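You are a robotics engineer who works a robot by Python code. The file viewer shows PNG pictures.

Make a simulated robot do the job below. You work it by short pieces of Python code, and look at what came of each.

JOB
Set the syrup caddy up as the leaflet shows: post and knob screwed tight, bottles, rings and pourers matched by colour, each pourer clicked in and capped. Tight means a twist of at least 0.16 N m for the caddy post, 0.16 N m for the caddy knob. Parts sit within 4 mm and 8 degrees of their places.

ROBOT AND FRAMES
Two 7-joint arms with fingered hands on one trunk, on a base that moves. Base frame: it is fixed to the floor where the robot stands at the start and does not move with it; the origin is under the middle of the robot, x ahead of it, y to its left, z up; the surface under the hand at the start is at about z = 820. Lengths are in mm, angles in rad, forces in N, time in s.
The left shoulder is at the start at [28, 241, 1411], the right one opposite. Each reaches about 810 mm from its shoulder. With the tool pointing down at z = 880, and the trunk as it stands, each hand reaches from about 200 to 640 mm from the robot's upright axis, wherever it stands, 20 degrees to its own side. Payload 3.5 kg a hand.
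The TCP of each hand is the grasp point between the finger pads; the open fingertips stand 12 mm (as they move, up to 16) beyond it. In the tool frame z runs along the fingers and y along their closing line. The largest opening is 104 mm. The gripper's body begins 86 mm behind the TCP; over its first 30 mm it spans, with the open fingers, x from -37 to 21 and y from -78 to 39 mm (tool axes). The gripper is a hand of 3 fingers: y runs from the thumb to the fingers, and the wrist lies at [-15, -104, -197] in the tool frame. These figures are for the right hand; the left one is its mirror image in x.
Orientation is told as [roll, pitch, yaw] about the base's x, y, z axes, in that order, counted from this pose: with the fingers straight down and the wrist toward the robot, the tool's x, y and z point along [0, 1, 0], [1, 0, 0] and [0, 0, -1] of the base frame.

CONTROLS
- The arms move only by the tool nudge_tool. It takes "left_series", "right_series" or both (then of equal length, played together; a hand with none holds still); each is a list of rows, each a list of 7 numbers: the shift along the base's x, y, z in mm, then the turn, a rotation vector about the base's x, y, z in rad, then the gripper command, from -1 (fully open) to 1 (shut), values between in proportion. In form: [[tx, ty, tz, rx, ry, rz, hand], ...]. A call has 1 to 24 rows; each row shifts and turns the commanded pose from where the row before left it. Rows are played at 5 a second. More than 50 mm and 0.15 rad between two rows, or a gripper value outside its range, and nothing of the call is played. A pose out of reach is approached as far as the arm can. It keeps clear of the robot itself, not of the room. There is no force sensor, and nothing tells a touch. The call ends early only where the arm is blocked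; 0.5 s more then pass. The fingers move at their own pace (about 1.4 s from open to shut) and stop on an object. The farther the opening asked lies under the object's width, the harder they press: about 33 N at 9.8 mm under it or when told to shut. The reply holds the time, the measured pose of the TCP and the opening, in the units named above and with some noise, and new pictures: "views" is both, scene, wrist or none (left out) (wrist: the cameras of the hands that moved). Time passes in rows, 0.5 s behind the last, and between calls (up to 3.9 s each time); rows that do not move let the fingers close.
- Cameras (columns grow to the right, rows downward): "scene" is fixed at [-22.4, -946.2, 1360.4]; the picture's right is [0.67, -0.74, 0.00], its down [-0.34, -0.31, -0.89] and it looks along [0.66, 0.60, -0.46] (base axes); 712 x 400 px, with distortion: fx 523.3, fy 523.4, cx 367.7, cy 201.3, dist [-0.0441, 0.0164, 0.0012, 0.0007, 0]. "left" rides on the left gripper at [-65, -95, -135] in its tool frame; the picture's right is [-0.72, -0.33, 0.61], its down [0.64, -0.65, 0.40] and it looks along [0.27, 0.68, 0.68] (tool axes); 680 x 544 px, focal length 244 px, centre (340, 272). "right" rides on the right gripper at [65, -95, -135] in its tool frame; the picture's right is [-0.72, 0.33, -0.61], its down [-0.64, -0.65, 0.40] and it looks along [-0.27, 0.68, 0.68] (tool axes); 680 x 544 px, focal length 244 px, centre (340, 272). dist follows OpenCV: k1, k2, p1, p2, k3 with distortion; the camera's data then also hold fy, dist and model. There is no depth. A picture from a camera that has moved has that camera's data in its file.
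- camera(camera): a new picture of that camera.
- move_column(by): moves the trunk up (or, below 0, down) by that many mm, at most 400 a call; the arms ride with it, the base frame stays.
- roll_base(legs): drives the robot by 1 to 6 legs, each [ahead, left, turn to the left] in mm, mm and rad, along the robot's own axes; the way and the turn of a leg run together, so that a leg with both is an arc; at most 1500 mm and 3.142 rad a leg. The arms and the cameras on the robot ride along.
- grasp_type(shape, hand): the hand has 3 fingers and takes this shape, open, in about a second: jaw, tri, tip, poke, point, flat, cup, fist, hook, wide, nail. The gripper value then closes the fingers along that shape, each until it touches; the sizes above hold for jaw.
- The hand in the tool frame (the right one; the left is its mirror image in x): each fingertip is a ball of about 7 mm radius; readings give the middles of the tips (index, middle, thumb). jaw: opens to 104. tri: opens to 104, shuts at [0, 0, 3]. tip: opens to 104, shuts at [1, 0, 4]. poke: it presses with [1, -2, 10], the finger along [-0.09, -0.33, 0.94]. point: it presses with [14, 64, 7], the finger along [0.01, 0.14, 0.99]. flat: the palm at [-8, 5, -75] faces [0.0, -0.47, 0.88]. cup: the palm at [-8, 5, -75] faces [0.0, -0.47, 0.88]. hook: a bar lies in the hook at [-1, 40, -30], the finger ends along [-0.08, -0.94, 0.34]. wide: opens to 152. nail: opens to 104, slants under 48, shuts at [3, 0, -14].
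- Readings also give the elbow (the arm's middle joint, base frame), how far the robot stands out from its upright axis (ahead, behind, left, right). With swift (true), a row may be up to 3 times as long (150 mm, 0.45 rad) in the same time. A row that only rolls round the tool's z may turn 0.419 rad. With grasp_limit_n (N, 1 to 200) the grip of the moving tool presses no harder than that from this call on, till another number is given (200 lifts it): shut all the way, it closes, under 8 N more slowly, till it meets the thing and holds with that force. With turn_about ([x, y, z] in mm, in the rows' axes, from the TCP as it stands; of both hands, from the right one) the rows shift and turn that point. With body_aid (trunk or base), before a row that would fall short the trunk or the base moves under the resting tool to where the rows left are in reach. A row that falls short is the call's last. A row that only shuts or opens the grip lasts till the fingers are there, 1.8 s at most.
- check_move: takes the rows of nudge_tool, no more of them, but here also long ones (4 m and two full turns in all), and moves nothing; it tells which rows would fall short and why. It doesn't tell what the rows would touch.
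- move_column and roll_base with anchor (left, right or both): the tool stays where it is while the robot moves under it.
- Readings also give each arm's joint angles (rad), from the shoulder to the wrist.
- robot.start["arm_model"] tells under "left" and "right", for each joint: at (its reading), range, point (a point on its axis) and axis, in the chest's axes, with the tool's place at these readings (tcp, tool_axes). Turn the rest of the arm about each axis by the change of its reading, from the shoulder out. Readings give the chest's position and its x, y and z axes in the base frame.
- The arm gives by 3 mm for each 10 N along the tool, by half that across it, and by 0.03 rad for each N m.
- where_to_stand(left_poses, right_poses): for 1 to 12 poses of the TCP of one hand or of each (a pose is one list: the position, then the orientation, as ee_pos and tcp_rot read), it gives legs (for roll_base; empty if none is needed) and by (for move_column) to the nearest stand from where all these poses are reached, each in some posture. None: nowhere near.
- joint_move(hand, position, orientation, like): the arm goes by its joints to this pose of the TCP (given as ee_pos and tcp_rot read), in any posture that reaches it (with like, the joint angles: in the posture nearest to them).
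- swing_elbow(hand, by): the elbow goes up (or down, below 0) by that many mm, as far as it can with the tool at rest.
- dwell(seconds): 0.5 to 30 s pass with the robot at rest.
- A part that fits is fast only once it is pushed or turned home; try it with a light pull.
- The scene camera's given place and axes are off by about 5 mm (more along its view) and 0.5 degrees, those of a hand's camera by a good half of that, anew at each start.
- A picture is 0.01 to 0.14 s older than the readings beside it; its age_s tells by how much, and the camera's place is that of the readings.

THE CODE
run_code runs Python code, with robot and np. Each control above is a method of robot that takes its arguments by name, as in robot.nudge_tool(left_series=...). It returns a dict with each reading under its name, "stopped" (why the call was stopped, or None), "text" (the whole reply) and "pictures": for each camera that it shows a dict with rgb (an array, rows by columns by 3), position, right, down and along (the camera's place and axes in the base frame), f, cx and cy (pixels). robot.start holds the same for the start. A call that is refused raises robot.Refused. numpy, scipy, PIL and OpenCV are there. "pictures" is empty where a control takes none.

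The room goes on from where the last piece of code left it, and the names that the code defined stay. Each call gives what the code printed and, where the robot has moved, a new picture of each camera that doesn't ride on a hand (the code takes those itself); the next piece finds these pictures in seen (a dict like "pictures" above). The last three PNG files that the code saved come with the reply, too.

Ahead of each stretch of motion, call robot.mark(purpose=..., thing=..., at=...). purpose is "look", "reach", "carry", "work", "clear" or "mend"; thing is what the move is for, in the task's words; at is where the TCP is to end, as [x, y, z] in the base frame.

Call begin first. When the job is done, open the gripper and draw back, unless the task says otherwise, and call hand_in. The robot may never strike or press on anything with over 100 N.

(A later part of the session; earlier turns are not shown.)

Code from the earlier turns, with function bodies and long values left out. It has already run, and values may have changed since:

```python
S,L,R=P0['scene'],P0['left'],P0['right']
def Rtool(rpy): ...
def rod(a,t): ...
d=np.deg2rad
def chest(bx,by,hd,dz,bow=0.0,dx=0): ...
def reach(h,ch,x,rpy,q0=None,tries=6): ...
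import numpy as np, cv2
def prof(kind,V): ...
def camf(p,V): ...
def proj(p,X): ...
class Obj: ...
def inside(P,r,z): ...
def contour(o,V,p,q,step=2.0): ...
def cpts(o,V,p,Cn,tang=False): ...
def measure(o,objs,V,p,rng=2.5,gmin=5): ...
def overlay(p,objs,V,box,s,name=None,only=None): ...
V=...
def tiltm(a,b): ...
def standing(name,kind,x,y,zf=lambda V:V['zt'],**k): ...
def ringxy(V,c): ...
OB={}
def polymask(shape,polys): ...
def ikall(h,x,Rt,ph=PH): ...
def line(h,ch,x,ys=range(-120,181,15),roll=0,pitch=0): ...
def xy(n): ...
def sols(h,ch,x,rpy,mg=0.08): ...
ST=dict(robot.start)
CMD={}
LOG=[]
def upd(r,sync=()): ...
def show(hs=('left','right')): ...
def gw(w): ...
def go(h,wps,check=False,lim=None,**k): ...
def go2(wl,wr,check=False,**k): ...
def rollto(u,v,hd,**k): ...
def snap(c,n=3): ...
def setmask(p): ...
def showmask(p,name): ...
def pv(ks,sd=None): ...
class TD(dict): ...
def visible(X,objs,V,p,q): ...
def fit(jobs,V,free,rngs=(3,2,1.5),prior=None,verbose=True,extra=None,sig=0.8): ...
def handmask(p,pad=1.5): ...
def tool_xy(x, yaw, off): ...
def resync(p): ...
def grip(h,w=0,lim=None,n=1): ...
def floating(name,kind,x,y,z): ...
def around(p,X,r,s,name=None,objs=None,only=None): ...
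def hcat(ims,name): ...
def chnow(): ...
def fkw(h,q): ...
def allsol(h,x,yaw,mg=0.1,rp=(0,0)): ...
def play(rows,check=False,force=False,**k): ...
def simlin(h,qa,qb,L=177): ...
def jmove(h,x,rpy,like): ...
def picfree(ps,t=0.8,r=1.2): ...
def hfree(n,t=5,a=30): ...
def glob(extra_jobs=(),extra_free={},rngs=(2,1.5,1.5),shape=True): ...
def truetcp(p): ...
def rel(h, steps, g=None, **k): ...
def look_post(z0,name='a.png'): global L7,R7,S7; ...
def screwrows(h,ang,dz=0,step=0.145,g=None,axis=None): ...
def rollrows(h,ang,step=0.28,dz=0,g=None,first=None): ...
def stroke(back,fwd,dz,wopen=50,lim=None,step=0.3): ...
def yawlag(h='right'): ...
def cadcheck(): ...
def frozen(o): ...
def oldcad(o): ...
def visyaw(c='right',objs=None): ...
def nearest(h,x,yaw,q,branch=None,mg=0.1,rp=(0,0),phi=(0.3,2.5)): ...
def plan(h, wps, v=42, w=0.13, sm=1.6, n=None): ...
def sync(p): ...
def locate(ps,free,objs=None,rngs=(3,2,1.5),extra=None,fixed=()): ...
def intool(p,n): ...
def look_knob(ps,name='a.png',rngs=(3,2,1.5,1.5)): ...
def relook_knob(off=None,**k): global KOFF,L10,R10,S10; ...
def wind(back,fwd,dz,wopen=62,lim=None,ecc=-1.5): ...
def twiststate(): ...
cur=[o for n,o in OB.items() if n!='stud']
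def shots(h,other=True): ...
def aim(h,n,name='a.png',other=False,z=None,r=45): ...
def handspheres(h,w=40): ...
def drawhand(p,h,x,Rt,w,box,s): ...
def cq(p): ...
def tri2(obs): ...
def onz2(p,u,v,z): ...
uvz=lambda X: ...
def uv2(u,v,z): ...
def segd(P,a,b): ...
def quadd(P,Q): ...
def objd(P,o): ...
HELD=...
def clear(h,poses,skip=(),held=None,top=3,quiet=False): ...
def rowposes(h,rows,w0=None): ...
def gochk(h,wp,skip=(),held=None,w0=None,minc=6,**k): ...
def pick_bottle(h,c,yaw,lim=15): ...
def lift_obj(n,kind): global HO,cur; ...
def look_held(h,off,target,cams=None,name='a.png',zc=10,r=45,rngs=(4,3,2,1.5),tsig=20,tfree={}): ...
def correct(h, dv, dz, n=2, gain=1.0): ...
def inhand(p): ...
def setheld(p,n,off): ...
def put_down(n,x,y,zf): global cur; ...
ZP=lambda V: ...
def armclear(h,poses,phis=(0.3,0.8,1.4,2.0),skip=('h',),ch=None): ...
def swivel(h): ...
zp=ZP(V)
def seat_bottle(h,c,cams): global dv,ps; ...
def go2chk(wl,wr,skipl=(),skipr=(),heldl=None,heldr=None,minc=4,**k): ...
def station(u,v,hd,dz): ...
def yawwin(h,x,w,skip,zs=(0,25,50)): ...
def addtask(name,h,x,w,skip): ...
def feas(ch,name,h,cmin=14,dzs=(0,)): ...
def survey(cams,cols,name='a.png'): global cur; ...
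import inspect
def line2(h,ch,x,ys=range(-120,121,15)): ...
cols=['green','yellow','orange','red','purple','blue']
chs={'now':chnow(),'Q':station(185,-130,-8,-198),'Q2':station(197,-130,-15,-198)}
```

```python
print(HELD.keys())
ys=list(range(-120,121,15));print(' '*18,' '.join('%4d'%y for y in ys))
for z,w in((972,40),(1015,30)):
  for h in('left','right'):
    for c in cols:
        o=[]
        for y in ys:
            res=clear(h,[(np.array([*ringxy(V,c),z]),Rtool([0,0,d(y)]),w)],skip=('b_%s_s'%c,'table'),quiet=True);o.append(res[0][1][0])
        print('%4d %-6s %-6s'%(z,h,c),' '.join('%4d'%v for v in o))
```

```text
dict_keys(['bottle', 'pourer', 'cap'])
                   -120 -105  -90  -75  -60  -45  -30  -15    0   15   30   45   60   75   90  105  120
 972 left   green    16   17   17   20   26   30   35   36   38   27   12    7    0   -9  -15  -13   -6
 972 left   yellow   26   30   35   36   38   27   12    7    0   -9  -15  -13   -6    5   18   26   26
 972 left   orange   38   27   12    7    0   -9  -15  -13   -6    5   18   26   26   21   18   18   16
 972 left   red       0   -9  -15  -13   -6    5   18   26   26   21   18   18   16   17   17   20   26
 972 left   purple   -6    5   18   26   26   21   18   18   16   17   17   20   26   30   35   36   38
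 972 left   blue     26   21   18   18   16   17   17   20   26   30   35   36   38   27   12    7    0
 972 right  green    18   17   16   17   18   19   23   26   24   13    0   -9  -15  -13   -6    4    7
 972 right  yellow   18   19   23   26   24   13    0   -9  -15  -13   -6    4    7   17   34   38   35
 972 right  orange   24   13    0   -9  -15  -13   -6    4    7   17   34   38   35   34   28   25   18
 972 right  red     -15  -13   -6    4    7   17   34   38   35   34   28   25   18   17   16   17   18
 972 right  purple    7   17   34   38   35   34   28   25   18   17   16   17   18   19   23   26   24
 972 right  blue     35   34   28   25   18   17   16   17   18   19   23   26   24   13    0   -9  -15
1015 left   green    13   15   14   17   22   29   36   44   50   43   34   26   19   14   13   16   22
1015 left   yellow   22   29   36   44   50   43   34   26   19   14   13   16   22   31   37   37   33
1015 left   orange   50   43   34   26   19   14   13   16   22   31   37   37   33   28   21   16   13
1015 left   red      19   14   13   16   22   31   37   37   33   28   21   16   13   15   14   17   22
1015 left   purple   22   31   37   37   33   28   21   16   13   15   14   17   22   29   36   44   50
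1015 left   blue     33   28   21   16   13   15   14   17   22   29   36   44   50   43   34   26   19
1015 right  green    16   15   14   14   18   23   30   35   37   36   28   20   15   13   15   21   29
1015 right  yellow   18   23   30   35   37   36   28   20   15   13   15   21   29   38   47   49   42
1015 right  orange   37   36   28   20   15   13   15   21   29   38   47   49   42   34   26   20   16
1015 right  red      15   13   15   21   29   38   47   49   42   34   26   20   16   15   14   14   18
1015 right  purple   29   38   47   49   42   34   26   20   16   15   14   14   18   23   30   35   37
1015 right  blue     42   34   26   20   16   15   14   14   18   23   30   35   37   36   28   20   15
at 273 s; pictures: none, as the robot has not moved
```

```python
T=sorted([(l['left_grip_width'],l['left_fingertips']) for l in LOG if 'left_fingertips' in l],key=lambda t:t[0]);last=-9
for w,f in T:
    if w-last>1.5: print(w,f);last=w
print()
T=sorted([(l['right_grip_width'],l['right_fingertips']) for l in LOG if 'right_fingertips' in l],key=lambda t:t[0]);last=-9
for w,f in T:
    if w-last>1.5: print(w,f);last=w
print({k:round(v,2) for k,v in V.items() if k.startswith(('pour','p.','cap','c.','bot','b.','zb'))})
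print([k for k in V if '.' not in k or k.split('.')[0] in('P','C','B','R')])
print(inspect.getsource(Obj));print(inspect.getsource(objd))
```

```text
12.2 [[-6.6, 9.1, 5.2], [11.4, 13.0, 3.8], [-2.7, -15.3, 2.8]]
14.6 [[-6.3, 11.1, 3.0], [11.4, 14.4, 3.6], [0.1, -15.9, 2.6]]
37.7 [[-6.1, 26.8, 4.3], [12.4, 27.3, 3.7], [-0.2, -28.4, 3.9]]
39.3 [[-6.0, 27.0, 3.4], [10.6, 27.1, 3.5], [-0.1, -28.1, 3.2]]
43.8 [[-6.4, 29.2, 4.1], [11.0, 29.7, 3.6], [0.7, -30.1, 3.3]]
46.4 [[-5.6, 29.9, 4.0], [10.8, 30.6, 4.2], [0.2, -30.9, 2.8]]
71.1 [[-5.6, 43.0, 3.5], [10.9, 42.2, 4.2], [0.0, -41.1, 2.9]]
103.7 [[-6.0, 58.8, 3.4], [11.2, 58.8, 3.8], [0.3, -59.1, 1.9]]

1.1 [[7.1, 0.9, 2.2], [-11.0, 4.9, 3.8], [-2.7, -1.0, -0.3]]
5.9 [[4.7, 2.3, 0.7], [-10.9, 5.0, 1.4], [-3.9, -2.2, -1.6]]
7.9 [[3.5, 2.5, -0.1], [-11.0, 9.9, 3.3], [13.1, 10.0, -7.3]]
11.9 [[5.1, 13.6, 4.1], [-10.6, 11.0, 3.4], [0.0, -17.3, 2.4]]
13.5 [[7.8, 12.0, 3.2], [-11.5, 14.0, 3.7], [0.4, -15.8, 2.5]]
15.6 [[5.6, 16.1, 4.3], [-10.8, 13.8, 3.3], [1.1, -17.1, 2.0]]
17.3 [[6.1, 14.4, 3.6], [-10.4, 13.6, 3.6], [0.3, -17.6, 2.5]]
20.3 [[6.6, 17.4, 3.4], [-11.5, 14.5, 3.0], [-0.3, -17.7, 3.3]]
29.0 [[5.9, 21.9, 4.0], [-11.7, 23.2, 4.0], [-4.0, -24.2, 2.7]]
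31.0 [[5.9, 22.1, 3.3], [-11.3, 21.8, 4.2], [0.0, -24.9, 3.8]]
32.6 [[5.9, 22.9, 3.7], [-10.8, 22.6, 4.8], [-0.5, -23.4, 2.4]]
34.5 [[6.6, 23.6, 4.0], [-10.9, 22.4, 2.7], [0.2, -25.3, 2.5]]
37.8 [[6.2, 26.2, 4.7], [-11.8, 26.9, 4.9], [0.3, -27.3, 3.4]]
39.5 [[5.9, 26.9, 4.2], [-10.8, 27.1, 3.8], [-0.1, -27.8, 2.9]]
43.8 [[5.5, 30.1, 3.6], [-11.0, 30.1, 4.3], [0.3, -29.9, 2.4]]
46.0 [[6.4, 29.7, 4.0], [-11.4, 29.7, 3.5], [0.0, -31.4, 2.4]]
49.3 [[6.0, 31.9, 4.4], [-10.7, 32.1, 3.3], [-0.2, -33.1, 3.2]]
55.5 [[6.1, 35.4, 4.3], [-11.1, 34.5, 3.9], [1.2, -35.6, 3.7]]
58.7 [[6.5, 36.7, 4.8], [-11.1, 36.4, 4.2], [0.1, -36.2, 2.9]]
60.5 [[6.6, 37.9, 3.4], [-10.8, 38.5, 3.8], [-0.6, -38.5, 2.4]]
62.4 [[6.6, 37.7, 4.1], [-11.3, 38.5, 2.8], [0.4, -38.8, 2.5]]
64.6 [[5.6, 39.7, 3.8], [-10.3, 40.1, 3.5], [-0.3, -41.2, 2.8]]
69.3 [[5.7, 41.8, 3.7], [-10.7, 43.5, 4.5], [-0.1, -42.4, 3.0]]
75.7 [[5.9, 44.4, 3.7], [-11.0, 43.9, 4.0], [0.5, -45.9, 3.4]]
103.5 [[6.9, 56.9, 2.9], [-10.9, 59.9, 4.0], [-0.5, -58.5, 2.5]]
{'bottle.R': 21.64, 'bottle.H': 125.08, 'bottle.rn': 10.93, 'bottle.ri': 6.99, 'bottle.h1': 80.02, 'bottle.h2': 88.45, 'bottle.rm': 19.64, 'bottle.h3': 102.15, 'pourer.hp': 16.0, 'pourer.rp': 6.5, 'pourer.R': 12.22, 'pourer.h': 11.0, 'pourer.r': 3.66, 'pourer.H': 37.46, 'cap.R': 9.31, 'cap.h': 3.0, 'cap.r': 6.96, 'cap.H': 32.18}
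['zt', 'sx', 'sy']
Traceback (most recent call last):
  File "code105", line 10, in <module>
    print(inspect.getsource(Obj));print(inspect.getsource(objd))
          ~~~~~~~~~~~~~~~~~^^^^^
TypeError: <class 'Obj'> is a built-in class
at 273 s; pictures: none, as the robot has not moved
```

```python
CMD['left']=(np.array(ST['left_ee_pos'])+[1,0,0.],CMD['left'][1])
x0=CMD['left'][0];yaw=-20;g=tool_xy(xy('p_red'),yaw,[1.5,-1.5])
robot.mark(purpose='reach',thing='red pourer',at=[float(g[0]),float(g[1]),858.])
gochk('left',[([x0[0]+1,x0[1]+2,992],-70,40,25),([615,-290,992],-50,44),([g[0]-3,g[1]-8,925],yaw,46),([*g,884],yaw,46,22)],skip=('b_yellow_s',),minc=5)
show();ps=aim('left','p_red',other=False,z=860,r=50)
```

```text
clear: [('p_red', 17.4, [637.0, -154.0, 884.0]), ('board', 27.5, [637.0, -154.0, 884.0]), ('b_orange_s', 33.7, [588.0, -376.0, 959.0])]
left [ 636.9 -156.   882.8] [ -0.4    0.06 -20.23] w 45.3 q [ 0.84  1.07 -1.2   2.4   0.39 -1.5   1.46] elb [ 579.  173. 1096.] err [-0.2  -2.39 -1.2 ]
right [ 321.1 -600.  1013.4] [ 0.   -0.23 35.35] w 38.6 q [ 1.8   1.61 -1.68  2.22  1.94 -1.03 -0.65] elb [ -33. -666. 1209.] err [-0.1 -0.1 -0.3]
p_red [ 636.28 -152.13] tcp [ 639.02 -154.01  882.96] vs reading [2.12 1.99 0.16]
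at 276 s; pictures: scene, a.png
```

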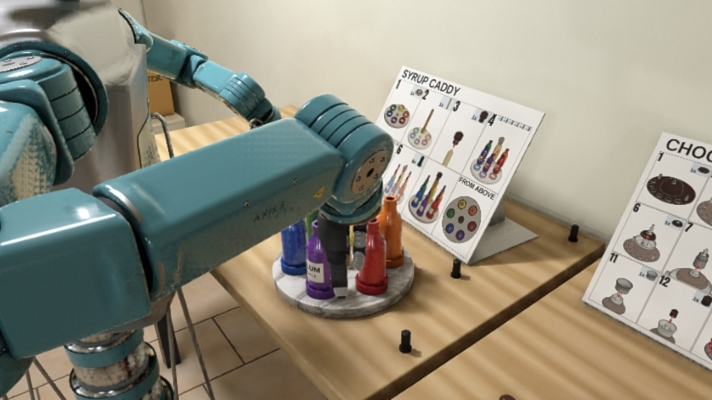

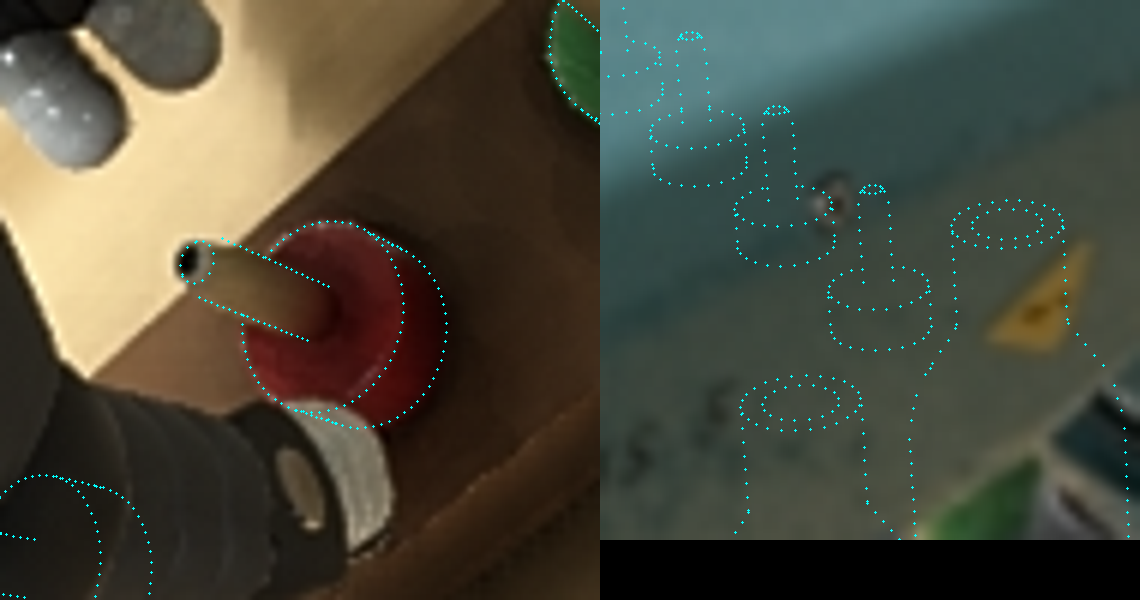

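```python
from PIL import Image
p=ps[0];im=p['rgb'].astype(float)
im2=(255*(im/255)**0.6).astype(np.uint8)
Image.fromarray(cv2.resize(im2,None,fx=2,fy=2,interpolation=cv2.INTER_CUBIC)).save('a.png')
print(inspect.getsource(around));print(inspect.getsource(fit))
for k in ['PROF','prof','profile','shape','parts']:
    if k in globals(): print(k,type(globals()[k]))
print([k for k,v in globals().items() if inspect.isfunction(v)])
```

```text
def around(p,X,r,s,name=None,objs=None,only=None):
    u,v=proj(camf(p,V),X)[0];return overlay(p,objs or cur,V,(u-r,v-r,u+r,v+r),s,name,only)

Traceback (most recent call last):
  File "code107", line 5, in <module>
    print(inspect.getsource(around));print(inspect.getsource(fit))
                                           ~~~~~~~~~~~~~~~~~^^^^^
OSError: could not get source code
at 276 s; pictures: a.png
```

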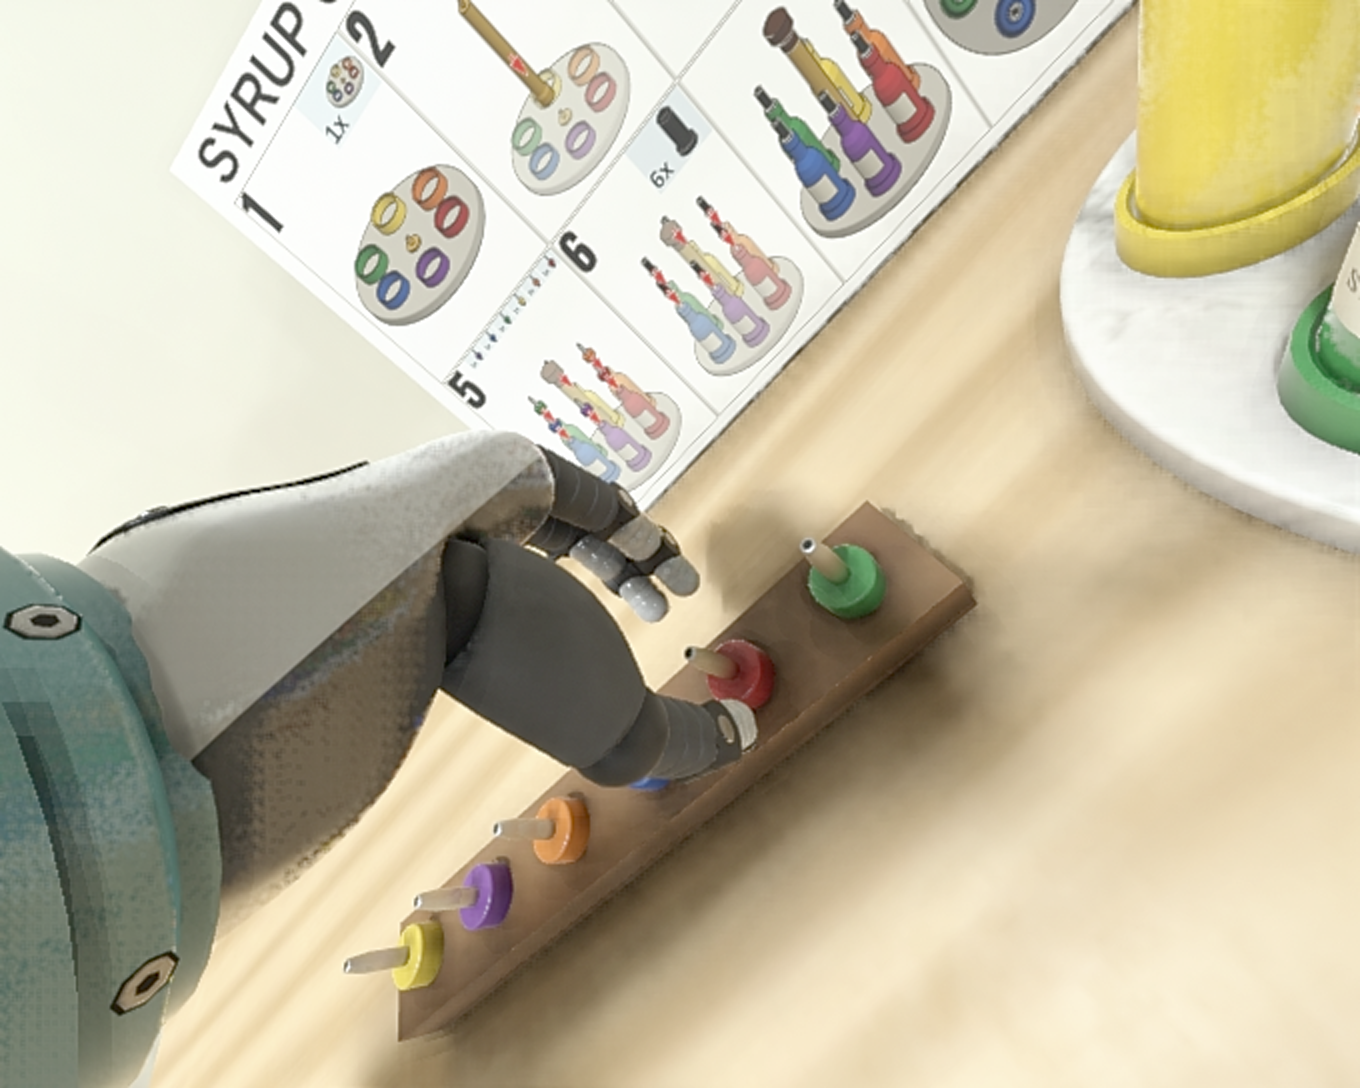

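```python
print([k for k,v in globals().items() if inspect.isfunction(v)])
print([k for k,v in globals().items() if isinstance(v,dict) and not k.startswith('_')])
o=OB['p_red'];print(o.__dict__);print([a for a in dir(o) if not a.startswith('_')])
import linecache
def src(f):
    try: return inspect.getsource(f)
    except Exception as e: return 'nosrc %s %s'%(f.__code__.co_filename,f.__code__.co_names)
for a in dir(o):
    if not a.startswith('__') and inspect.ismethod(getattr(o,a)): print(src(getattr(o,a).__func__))
```

```text
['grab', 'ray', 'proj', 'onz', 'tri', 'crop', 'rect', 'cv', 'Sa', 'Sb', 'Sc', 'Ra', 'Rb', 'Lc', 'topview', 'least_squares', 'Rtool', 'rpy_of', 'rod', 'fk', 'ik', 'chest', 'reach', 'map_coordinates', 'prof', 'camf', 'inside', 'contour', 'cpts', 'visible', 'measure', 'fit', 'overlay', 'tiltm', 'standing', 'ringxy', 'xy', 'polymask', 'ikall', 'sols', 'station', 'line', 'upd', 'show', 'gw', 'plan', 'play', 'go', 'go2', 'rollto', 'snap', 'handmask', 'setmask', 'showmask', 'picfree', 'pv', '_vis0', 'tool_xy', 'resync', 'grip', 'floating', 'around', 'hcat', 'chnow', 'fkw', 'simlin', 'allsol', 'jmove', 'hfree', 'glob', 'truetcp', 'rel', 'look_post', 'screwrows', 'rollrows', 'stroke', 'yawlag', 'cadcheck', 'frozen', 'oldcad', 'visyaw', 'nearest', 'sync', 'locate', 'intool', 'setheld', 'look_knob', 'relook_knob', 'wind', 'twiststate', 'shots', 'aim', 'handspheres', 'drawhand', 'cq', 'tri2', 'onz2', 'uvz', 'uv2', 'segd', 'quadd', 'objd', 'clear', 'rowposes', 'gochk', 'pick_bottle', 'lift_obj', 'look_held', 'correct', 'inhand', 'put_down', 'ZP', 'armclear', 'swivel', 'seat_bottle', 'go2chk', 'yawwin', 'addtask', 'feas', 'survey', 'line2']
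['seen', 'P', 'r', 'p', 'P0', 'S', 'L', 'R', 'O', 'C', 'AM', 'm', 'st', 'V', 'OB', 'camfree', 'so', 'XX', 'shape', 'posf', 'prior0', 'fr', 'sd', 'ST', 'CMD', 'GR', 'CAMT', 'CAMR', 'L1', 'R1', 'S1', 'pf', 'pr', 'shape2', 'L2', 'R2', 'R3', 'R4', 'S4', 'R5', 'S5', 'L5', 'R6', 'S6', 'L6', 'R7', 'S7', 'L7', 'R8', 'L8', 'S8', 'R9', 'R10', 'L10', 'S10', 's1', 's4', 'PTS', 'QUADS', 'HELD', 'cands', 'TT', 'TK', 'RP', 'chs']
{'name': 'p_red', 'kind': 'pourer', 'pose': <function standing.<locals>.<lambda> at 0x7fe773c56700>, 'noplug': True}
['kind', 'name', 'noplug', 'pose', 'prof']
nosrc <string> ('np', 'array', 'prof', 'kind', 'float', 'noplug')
at 276 s; pictures: none, as the robot has not moved
```

```python
for k in('pourer','cap','bottle'): print(k,prof(k,V))
print(OB['p_red'].prof(V))
import dis
dis.dis(Obj.prof)
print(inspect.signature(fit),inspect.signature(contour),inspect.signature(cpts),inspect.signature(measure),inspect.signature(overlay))
```

```text
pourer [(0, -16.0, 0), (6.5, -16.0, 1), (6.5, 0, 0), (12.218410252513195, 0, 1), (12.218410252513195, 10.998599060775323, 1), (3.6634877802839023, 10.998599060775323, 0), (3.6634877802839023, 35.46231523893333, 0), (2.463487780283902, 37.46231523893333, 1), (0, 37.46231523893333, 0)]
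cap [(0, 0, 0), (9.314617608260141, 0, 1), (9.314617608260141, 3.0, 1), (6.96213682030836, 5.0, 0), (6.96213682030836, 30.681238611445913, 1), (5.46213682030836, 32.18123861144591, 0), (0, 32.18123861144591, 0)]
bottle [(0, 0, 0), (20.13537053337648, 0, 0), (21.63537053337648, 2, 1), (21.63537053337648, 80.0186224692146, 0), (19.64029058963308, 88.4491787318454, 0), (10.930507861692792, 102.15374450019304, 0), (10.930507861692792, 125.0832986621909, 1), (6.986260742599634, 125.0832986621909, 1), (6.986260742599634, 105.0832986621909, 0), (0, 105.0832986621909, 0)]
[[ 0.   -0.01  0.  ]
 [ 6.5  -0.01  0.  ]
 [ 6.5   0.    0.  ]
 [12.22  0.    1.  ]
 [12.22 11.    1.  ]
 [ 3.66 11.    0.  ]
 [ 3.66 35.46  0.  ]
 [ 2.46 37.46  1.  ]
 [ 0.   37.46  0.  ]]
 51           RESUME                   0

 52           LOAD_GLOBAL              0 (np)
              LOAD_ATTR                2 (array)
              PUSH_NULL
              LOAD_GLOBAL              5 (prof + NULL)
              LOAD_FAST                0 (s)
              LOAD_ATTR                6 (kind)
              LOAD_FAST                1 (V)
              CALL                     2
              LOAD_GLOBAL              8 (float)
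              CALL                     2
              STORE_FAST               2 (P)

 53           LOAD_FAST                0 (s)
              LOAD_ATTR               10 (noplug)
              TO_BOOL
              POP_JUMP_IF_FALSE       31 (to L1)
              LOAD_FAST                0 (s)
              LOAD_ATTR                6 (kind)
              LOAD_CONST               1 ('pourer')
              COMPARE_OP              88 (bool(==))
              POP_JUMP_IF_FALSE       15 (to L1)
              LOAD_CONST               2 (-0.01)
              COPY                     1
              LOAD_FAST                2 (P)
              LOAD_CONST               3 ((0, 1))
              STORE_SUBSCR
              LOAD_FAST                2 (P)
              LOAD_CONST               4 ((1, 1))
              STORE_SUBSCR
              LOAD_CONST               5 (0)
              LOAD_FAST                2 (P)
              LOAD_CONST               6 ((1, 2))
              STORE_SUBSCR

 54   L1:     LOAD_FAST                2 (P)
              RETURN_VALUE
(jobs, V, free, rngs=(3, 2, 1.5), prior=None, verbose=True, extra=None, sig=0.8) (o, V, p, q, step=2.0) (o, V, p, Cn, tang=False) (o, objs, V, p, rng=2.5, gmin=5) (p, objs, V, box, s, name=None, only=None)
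at 276 s; pictures: none, as the robot has not moved
```

```python
if '_prof0' not in globals(): _prof0=prof
V.update({'pourer.rt':2.6,'pourer.Ht':28.,'pourer.r':4.0,'pourer.rp2':6.0})
def prof(kind,V):
    if kind=='pourer':
        g=lambda k:V['pourer.'+k]
        return [(0,-g('hp'),0),(g('rp2'),-g('hp'),1),(g('rp'),-g('hp')+3,0),(g('rp'),0,0),(g('R'),0,1),(g('R'),g('h'),1),(g('r'),g('h'),0),(g('r'),g('Ht'),0),(g('rt'),g('H'),1),(0,g('H'),0)]
    return _prof0(kind,V)
def _oprof(s,V):
    P=np.array(prof(s.kind,V),float)
    if s.noplug and s.kind=='pourer': P[:3,1]=-0.01;P[1:3,0]=P[3,0];P[1,2]=0
    return P
Obj.prof=_oprof
pn=['p_'+c for c in cols]
fr={'pourer.'+k:s for k,s in dict(R=.5,h=1,r=.5,rt=.7,Ht=4,H=1.5).items()}
for n in pn: fr.update({n+'.x':.7,n+'.y':.7})
print([k for k in V if k.startswith('board') or k.startswith('zb')])
sd=locate([ps[0]],fr,rngs=(2,1.5,1.5))
print({k:(round(V[k],2),round(sd[k],2)) for k in fr})
pg=dict(ps[0]);pg['rgb']=im2
hcat([around(pg,xy(n)+[862],30,8) for n in('p_green','p_red','p_orange')],'a.png')
hcat([around(pg,xy(n)+[862],30,8) for n in('p_purple','p_yellow')],'b.png')
```

```text
['board.H']
{'pourer.R': (12.44, np.float64(0.06)), 'pourer.h': (11.31, np.float64(0.2)), 'pourer.r': (3.98, np.float64(0.09)), 'pourer.rt': (2.59, np.float64(0.1)), 'pourer.Ht': (29.69, np.float64(1.29)), 'pourer.H': (38.35, np.float64(0.23)), 'p_green.x': (621.41, np.float64(0.18)), 'p_green.y': (-204.89, np.float64(0.18)), 'p_yellow.x': (695.9, np.float64(0.35)), 'p_yellow.y': (59.89, np.float64(0.43)), 'p_orange.x': (666.12, np.float64(0.26)), 'p_orange.y': (-46.13, np.float64(0.29)), 'p_red.x': (636.17, np.float64(0.23)), 'p_red.y': (-152.1, np.float64(0.22)), 'p_purple.x': (680.98, np.float64(0.31)), 'p_purple.y': (7.01, np.float64(0.35)),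 'p_blue.x': (651.35, np.float64(0.36)), 'p_blue.y': (-99.11, np.float64(0.41))}
at 276 s; pictures: a.png, b.png
```

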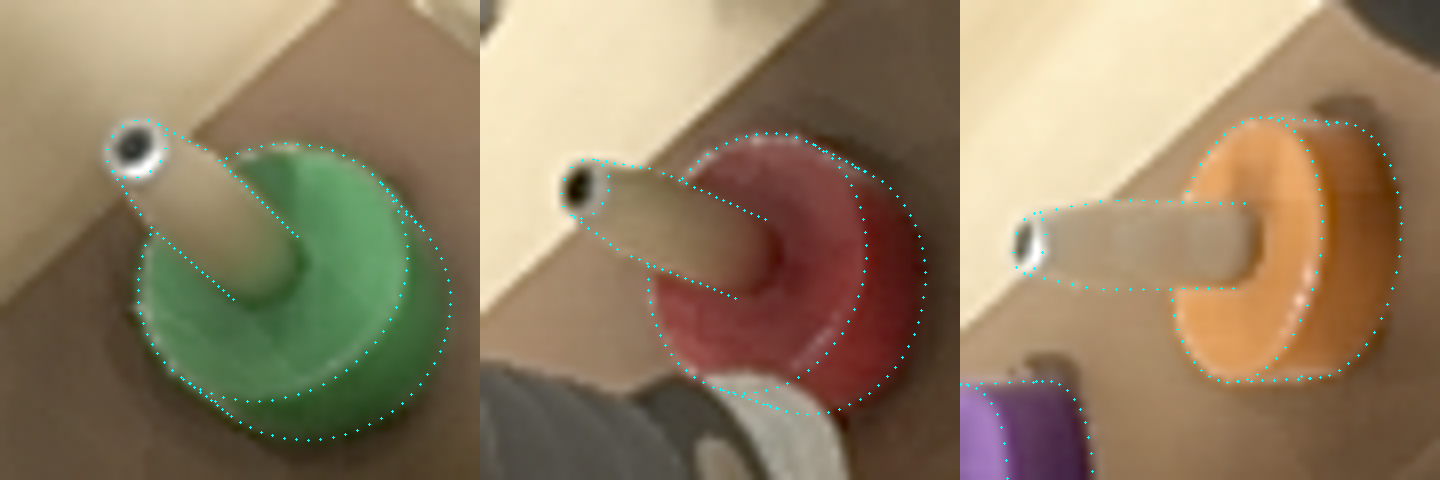

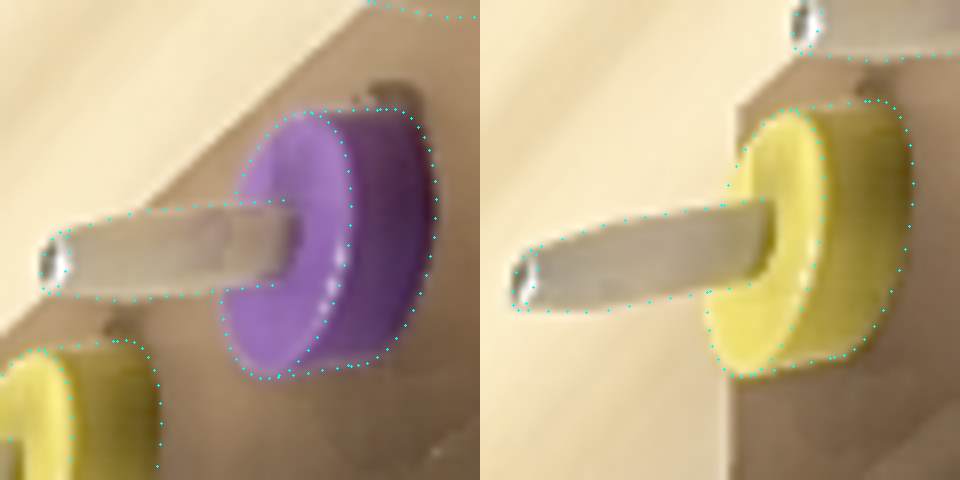

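```python
ZB=float(OB['p_red'].pose(V,None)[0][2]);print(ZB)
def pick_pourer(h,c,yaw,lim=15,z=12.0):
    sx=1 if h=='right' else -1;n='p_'+c
    g=tool_xy(xy(n),yaw,[-1.5*sx,-1.0])
    gochk(h,[([*g,ZB+z+14],yaw,42,14),([*g,ZB+z],yaw,38,12)],skip=(n,'board'))
    grip(h,0,lim);print(ST[h+'_grip_width'],ST[h+'_fingertips'])
pick_pourer('left','red',-20);show()
ps=shots('left',False);locate(ps[:1],{'p_red.x':1.,'p_red.y':1.});x_,Rt_=truetcp(ps[0]);print('in tool',Rt_.T@(np.r_[xy('p_red'),ZB]-x_),x_-CMD['left'][0],xy('p_red'))
def gam(p,gm=0.65):
    q=dict(p);q['rgb']=(255*(p['rgb']/255.)**gm).astype(np.uint8);return q
hcat([around(gam(ps[0]),xy('p_red')+[860],50,8)],'a.png')
```

```text
845.7585888901249
clear: [('table', 26.4, [637.0, -154.0, 858.0]), ('p_green', 32.4, [637.0, -154.0, 859.0]), ('p_blue', 35.0, [637.0, -154.0, 859.0])]
16.8 [[-6.2, 12.8, 4.4], [11.1, 16.1, 4.5], [-1.3, -16.6, 3.0]]
left [ 634.2 -154.9  859.9] [ -0.29   0.06 -20.23] w 16.8 q [ 0.79  1.06 -1.23  2.36  0.31 -1.45  1.47] elb [ 578.  172. 1081.] err [-2.4  -1.05  2.14]
right [ 321.  -600.  1013.4] [ 0.   -0.23 35.35] w 38.6 q [ 1.8   1.61 -1.68  2.22  1.94 -1.03 -0.65] elb [ -33. -666. 1209.] err [-0.2 -0.1 -0.3]
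in tool [ 2.92 -1.95 13.2 ] [ 0.3  -0.5   1.23] [636.1111052820321, -151.0302093672565]
at 279 s; pictures: scene, a.png
```

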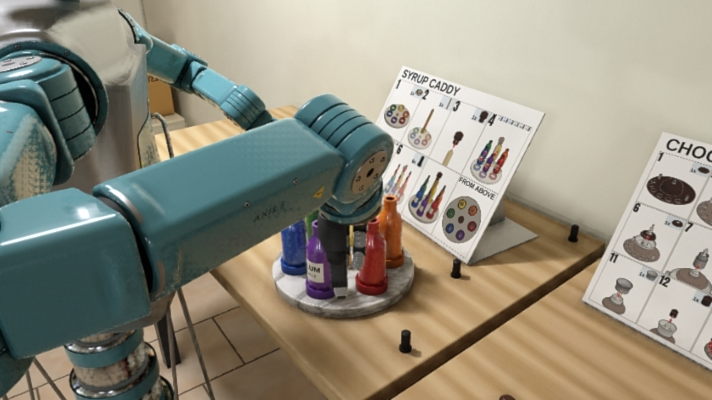

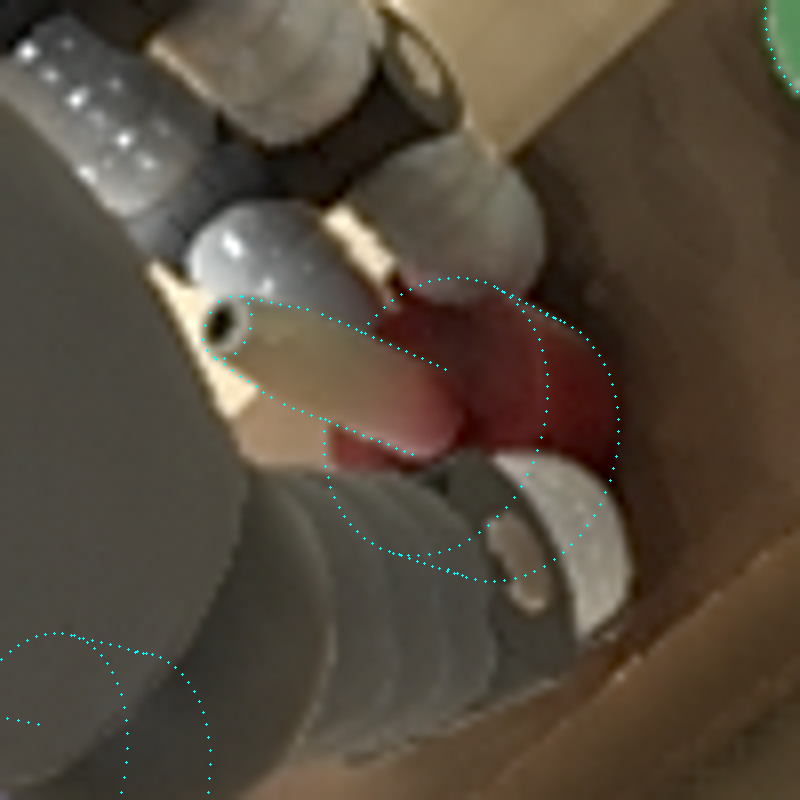

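```python
for l in LOG[-4:]: print(l['time'],l['left_ee_pos'],l['left_tcp_rot'],l['left_grip_width'],l['left_fingertips'])
for i in range(4):
    r=robot.camera(camera='left');print(r.get('left_ee_pos'),r.get('left_fingertips'),r.get('left_grip_width'))
pr_=setmask(snap('right',5))
hcat([around(gam(pr_),xy('p_red')+[860],22,20),around(gam(ps[0]),xy('p_red')+[860],40,11,objs=[OB['p_green']])],'a.png')
```

```text
273.3 [587.0, -375.9, 955.2] [0.009, -0.032, -1.221] 39.5 [[-5.2, 26.7, 3.9], [11.4, 27.5, 4.2], [0.0, -28.5, 3.3]]
276.0 [636.9, -156.0, 882.8] [-0.007, 0.001, -0.353] 45.3 [[-6.2, 29.9, 4.2], [11.5, 30.1, 3.4], [0.2, -29.5, 2.4]]
277.3 [634.0, -154.9, 859.6] [-0.005, 0.001, -0.353] 38.4 [[-6.2, 25.5, 4.0], [11.0, 26.3, 3.9], [0.0, -25.8, 2.6]]
278.8 [634.2, -154.9, 859.9] [-0.005, 0.001, -0.353] 16.8 [[-6.2, 12.8, 4.4], [11.1, 16.1, 4.5], [-1.3, -16.6, 3.0]]
None None None
None None None
None None None
None None None
at 279 s; pictures: a.png
```

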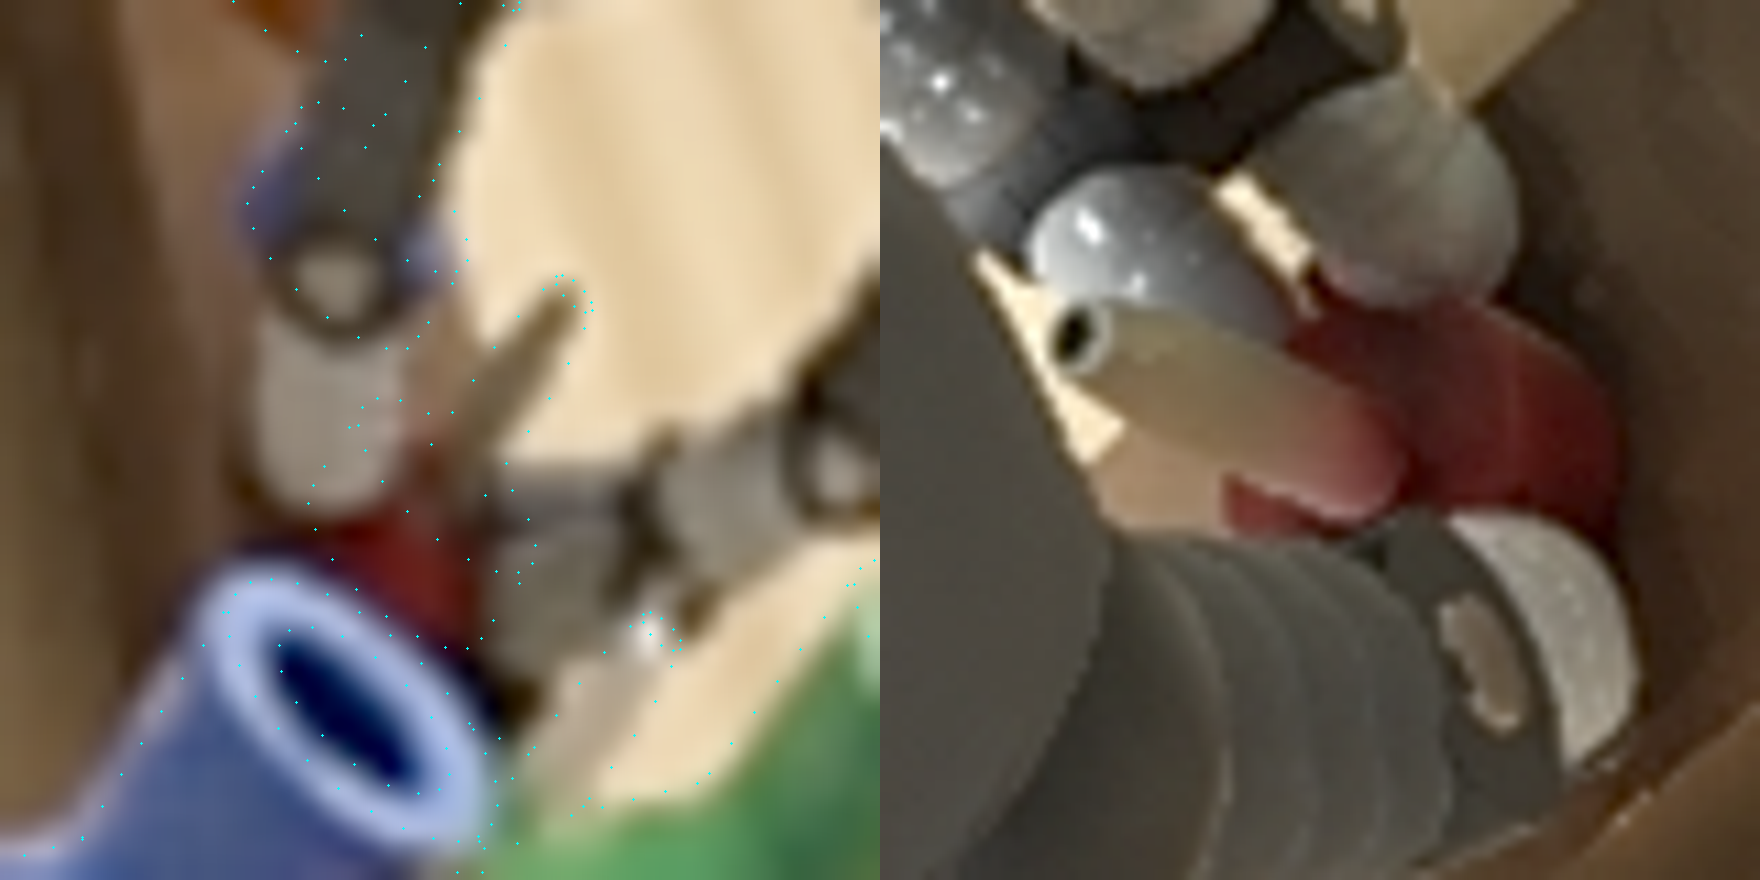

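```python
ry=ringxy(V,'red');robot.mark(purpose='carry',thing='red pourer',at=[float(ry[0]),float(ry[1]),980.])
IH0=Rt_.T@(np.r_[xy('p_red'),ZB]-x_)
lift_obj('p_red','pourer');HO.noplug=False
rel('left',[(0,0,4),(0,0,8),(0,0,10),(0,0,12),(0,0,8)]);show();print(ST['left_fingertips'])
ps=[setmask(snap('left',5)),setmask(snap('right',5))]
locate(ps,{},objs=[o for o in cur if o.name!='h'])
setheld(ps[0],'h',IH0);sd=locate(ps,hfree('h',1.5,60));print(inhand(ps[0]),{k:round(v,2) for k,v in sd.items() if k.startswith('h.')})
X=[V['h.x'],V['h.y'],V['h.z']+5]
hcat([around(gam(ps[0]),X,50,8),around(gam(ps[1]),X,25,16)],'a.png')
```

```text
left [ 635.  -155.7  901.1] [ -0.4    0.06 -20.23] w 15.4 q [ 0.9   1.08 -1.19  2.45  0.44 -1.54  1.46] elb [ 586.  172. 1099.] err [-1.6  -1.85  1.34]
right [ 321.1 -600.  1013.4] [ 0.   -0.23 35.35] w 38.6 q [ 1.81  1.61 -1.68  2.22  1.94 -1.03 -0.64] elb [ -32. -667. 1210.] err [-0.1 -0.1 -0.3]
[[-5.7, 12.0, 3.6], [12.0, 12.9, 3.4], [-1.5, -16.9, 3.0]]
(array([ 3.76, -2.24, 12.29]), array([-0.04,  0.02, -1.  ])) {'h.x': np.float64(0.6), 'h.y': np.float64(0.21), 'h.z': np.float64(0.64), 'h.a': np.float64(14.64), 'h.b': np.float64(25.97)}
at 280 s; pictures: scene, a.png
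```

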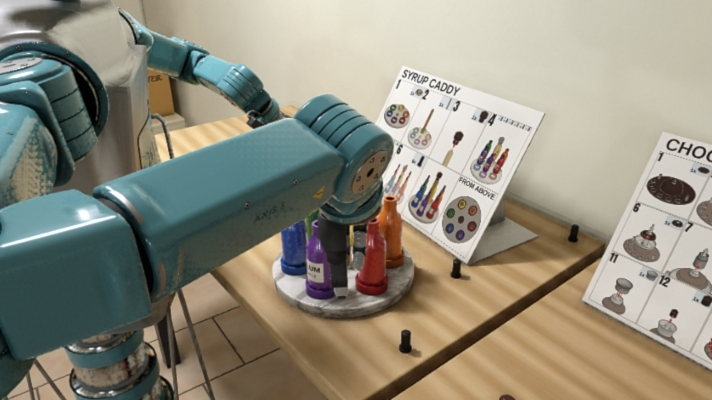

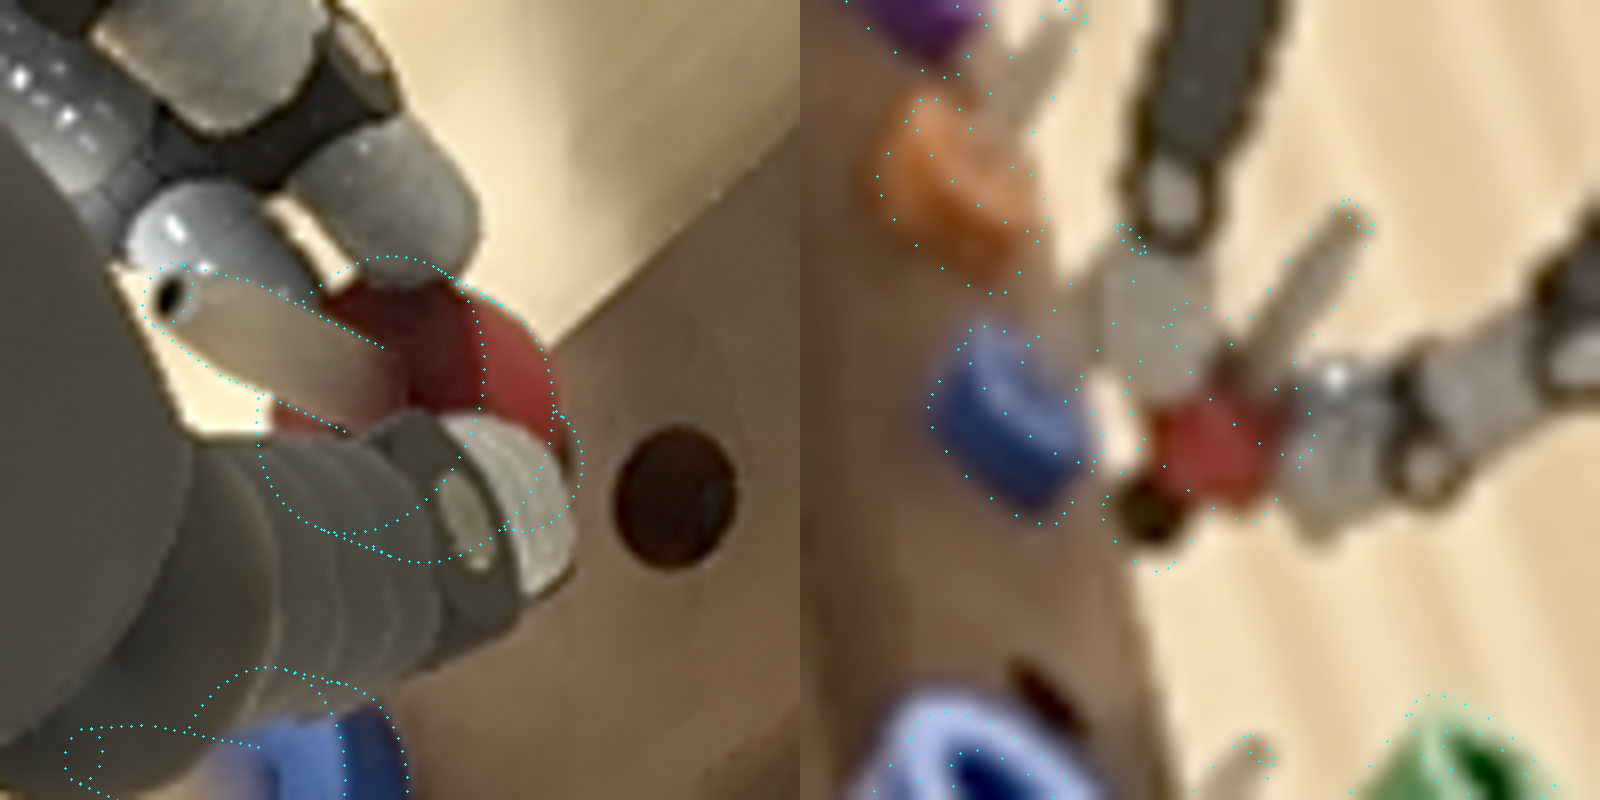

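```python
V['pourer.hp']=13.
IH=inhand(ps[0]);sync(ps[0]);x0=CMD['left'][0]
ZM=zp+V['bottle.H'];print(ZM)
V['b_red_s.x'],V['b_red_s.y']=ringxy(V,'red')+[0.9,-1.6]
g=tool_xy(xy('b_red_s'),-20,IH[0][:2]);zh=ZM+13+7+IH[0][2]
wp=[([636,-200,975],-20,None),([628,-290,1022],-20,None),([618,-410,1025],-20,None),([580,-485,1025],-20,None),([g[0]+14,g[1]-10,1018],-20,None,30),([*g,zh],-20,None,14)]
rows=plan('left',wp);print(len(rows));P_=rowposes('left',rows,24);clear('left',P_,skip=('h',),held=('pourer',12.3),top=7);print(play({'left':rows},True));print(armclear('left',P_[::2]))
```

```text
966.5180115511416
16
clear: [('b_red_s', 1.4, [502.0, -490.0, 999.0]), ('b_orange_s', 26.9, [584.0, -469.0, 1025.0]), ('board', 28.6, [636.0, -157.0, 906.0]), ('knob', 29.0, [603.0, -438.0, 1025.0]), ('b_yellow_s', 31.4, [620.0, -382.0, 1024.0]), ('p_green', 32.7, [636.0, -169.0, 925.0]), ('p_blue', 46.6, [636.0, -157.0, 906.0])]
every row is in reach
left fingertips at the last pose, as now bent (base frame): [[509.0, -501.0, 994.0], [517.0, -485.0, 995.0], [484.0, -486.0, 995.0]]
{0.3: ('knob', 37), 0.8: ('knob', 43), 1.4: ('knob', 61), 2.0: ('knob', 82)}
at 280 s; pictures: scene
```

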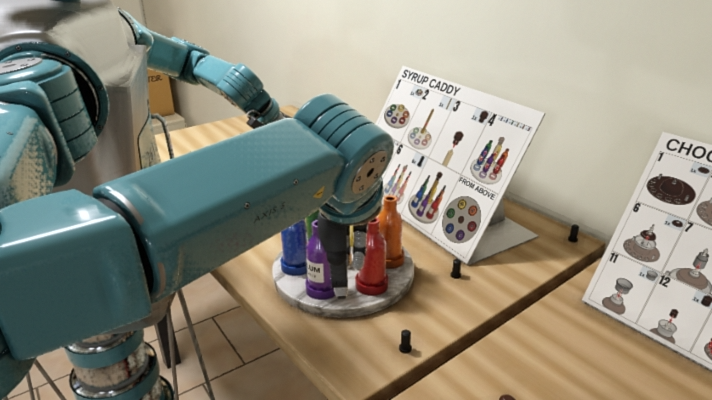

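```python
play({'left':rows});show();print(ST['left_fingertips'])
S['mask_old']=S['mask']
dv,ps=look_held('left',IH,lambda:[*xy('b_red_s'),ZM],cams=['left','right','scene'],zc=15,r=40,tsig=40,rngs=(4,3,2,1.5),tfree={'b_red_s.x':1.5,'b_red_s.y':1.5})
print(np.array(xy('b_red_s'))-ringxy(V,'red'),inhand(ps[0]))
X=[*xy('b_red_s'),ZM+20]
hcat([around(gam(ps[0]),X,50,7),around(gam(ps[1]),X,35,10),around(gam(ps[2]),X,35,10)],'a.png')
```

```text
left [ 499.9 -489.7  998.3] [ -0.11  -0.11 -20.05] w 14.8 q [ 1.66 -0.18 -1.58  1.52  0.91 -1.76  1.83] elb [ 558. -204. 1196.] err [-1.75 -0.07 -0.51]
right [ 321.  -600.  1013.5] [ 0.   -0.23 35.35] w 38.6 q [ 1.81  1.61 -1.68  2.22  1.94 -1.03 -0.64] elb [ -36. -668. 1206.] err [-0.2 -0.1 -0.2]
[[-5.7, 12.0, 3.6], [10.6, 14.6, 4.2], [-0.9, -15.9, 2.4]]
held-target [ 0.79 -0.78 18.6 ] sd [0.46 0.19 0.45] tilt 27 25 in tool [ 3.88 -2.49 13.32] tcp-cmd [ 0.17  0.72 -0.33]
[0.16 0.02] (array([ 3.88, -2.49, 13.32]), array([-0.02,  0.04, -1.  ]))
at 284 s; pictures: scene
```

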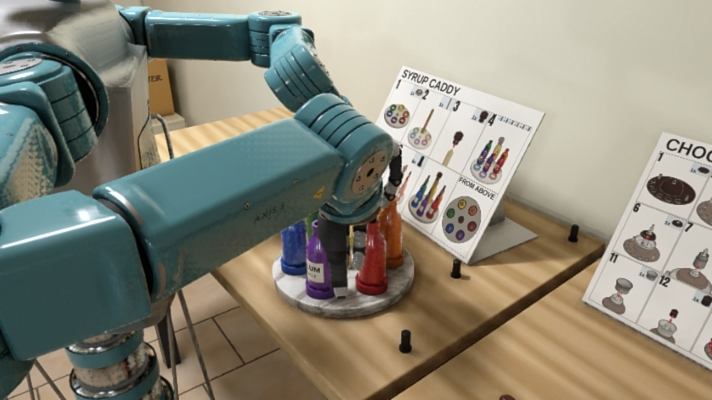

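```python
hcat([around(gam(ps[0]),X,50,8),around(gam(ps[1]),X,33,12)],'b.png')
hcat([around(gam(ps[2]),X,33,12)],'c.png')
```

```text
at 284 s; pictures: b.png, c.png
```

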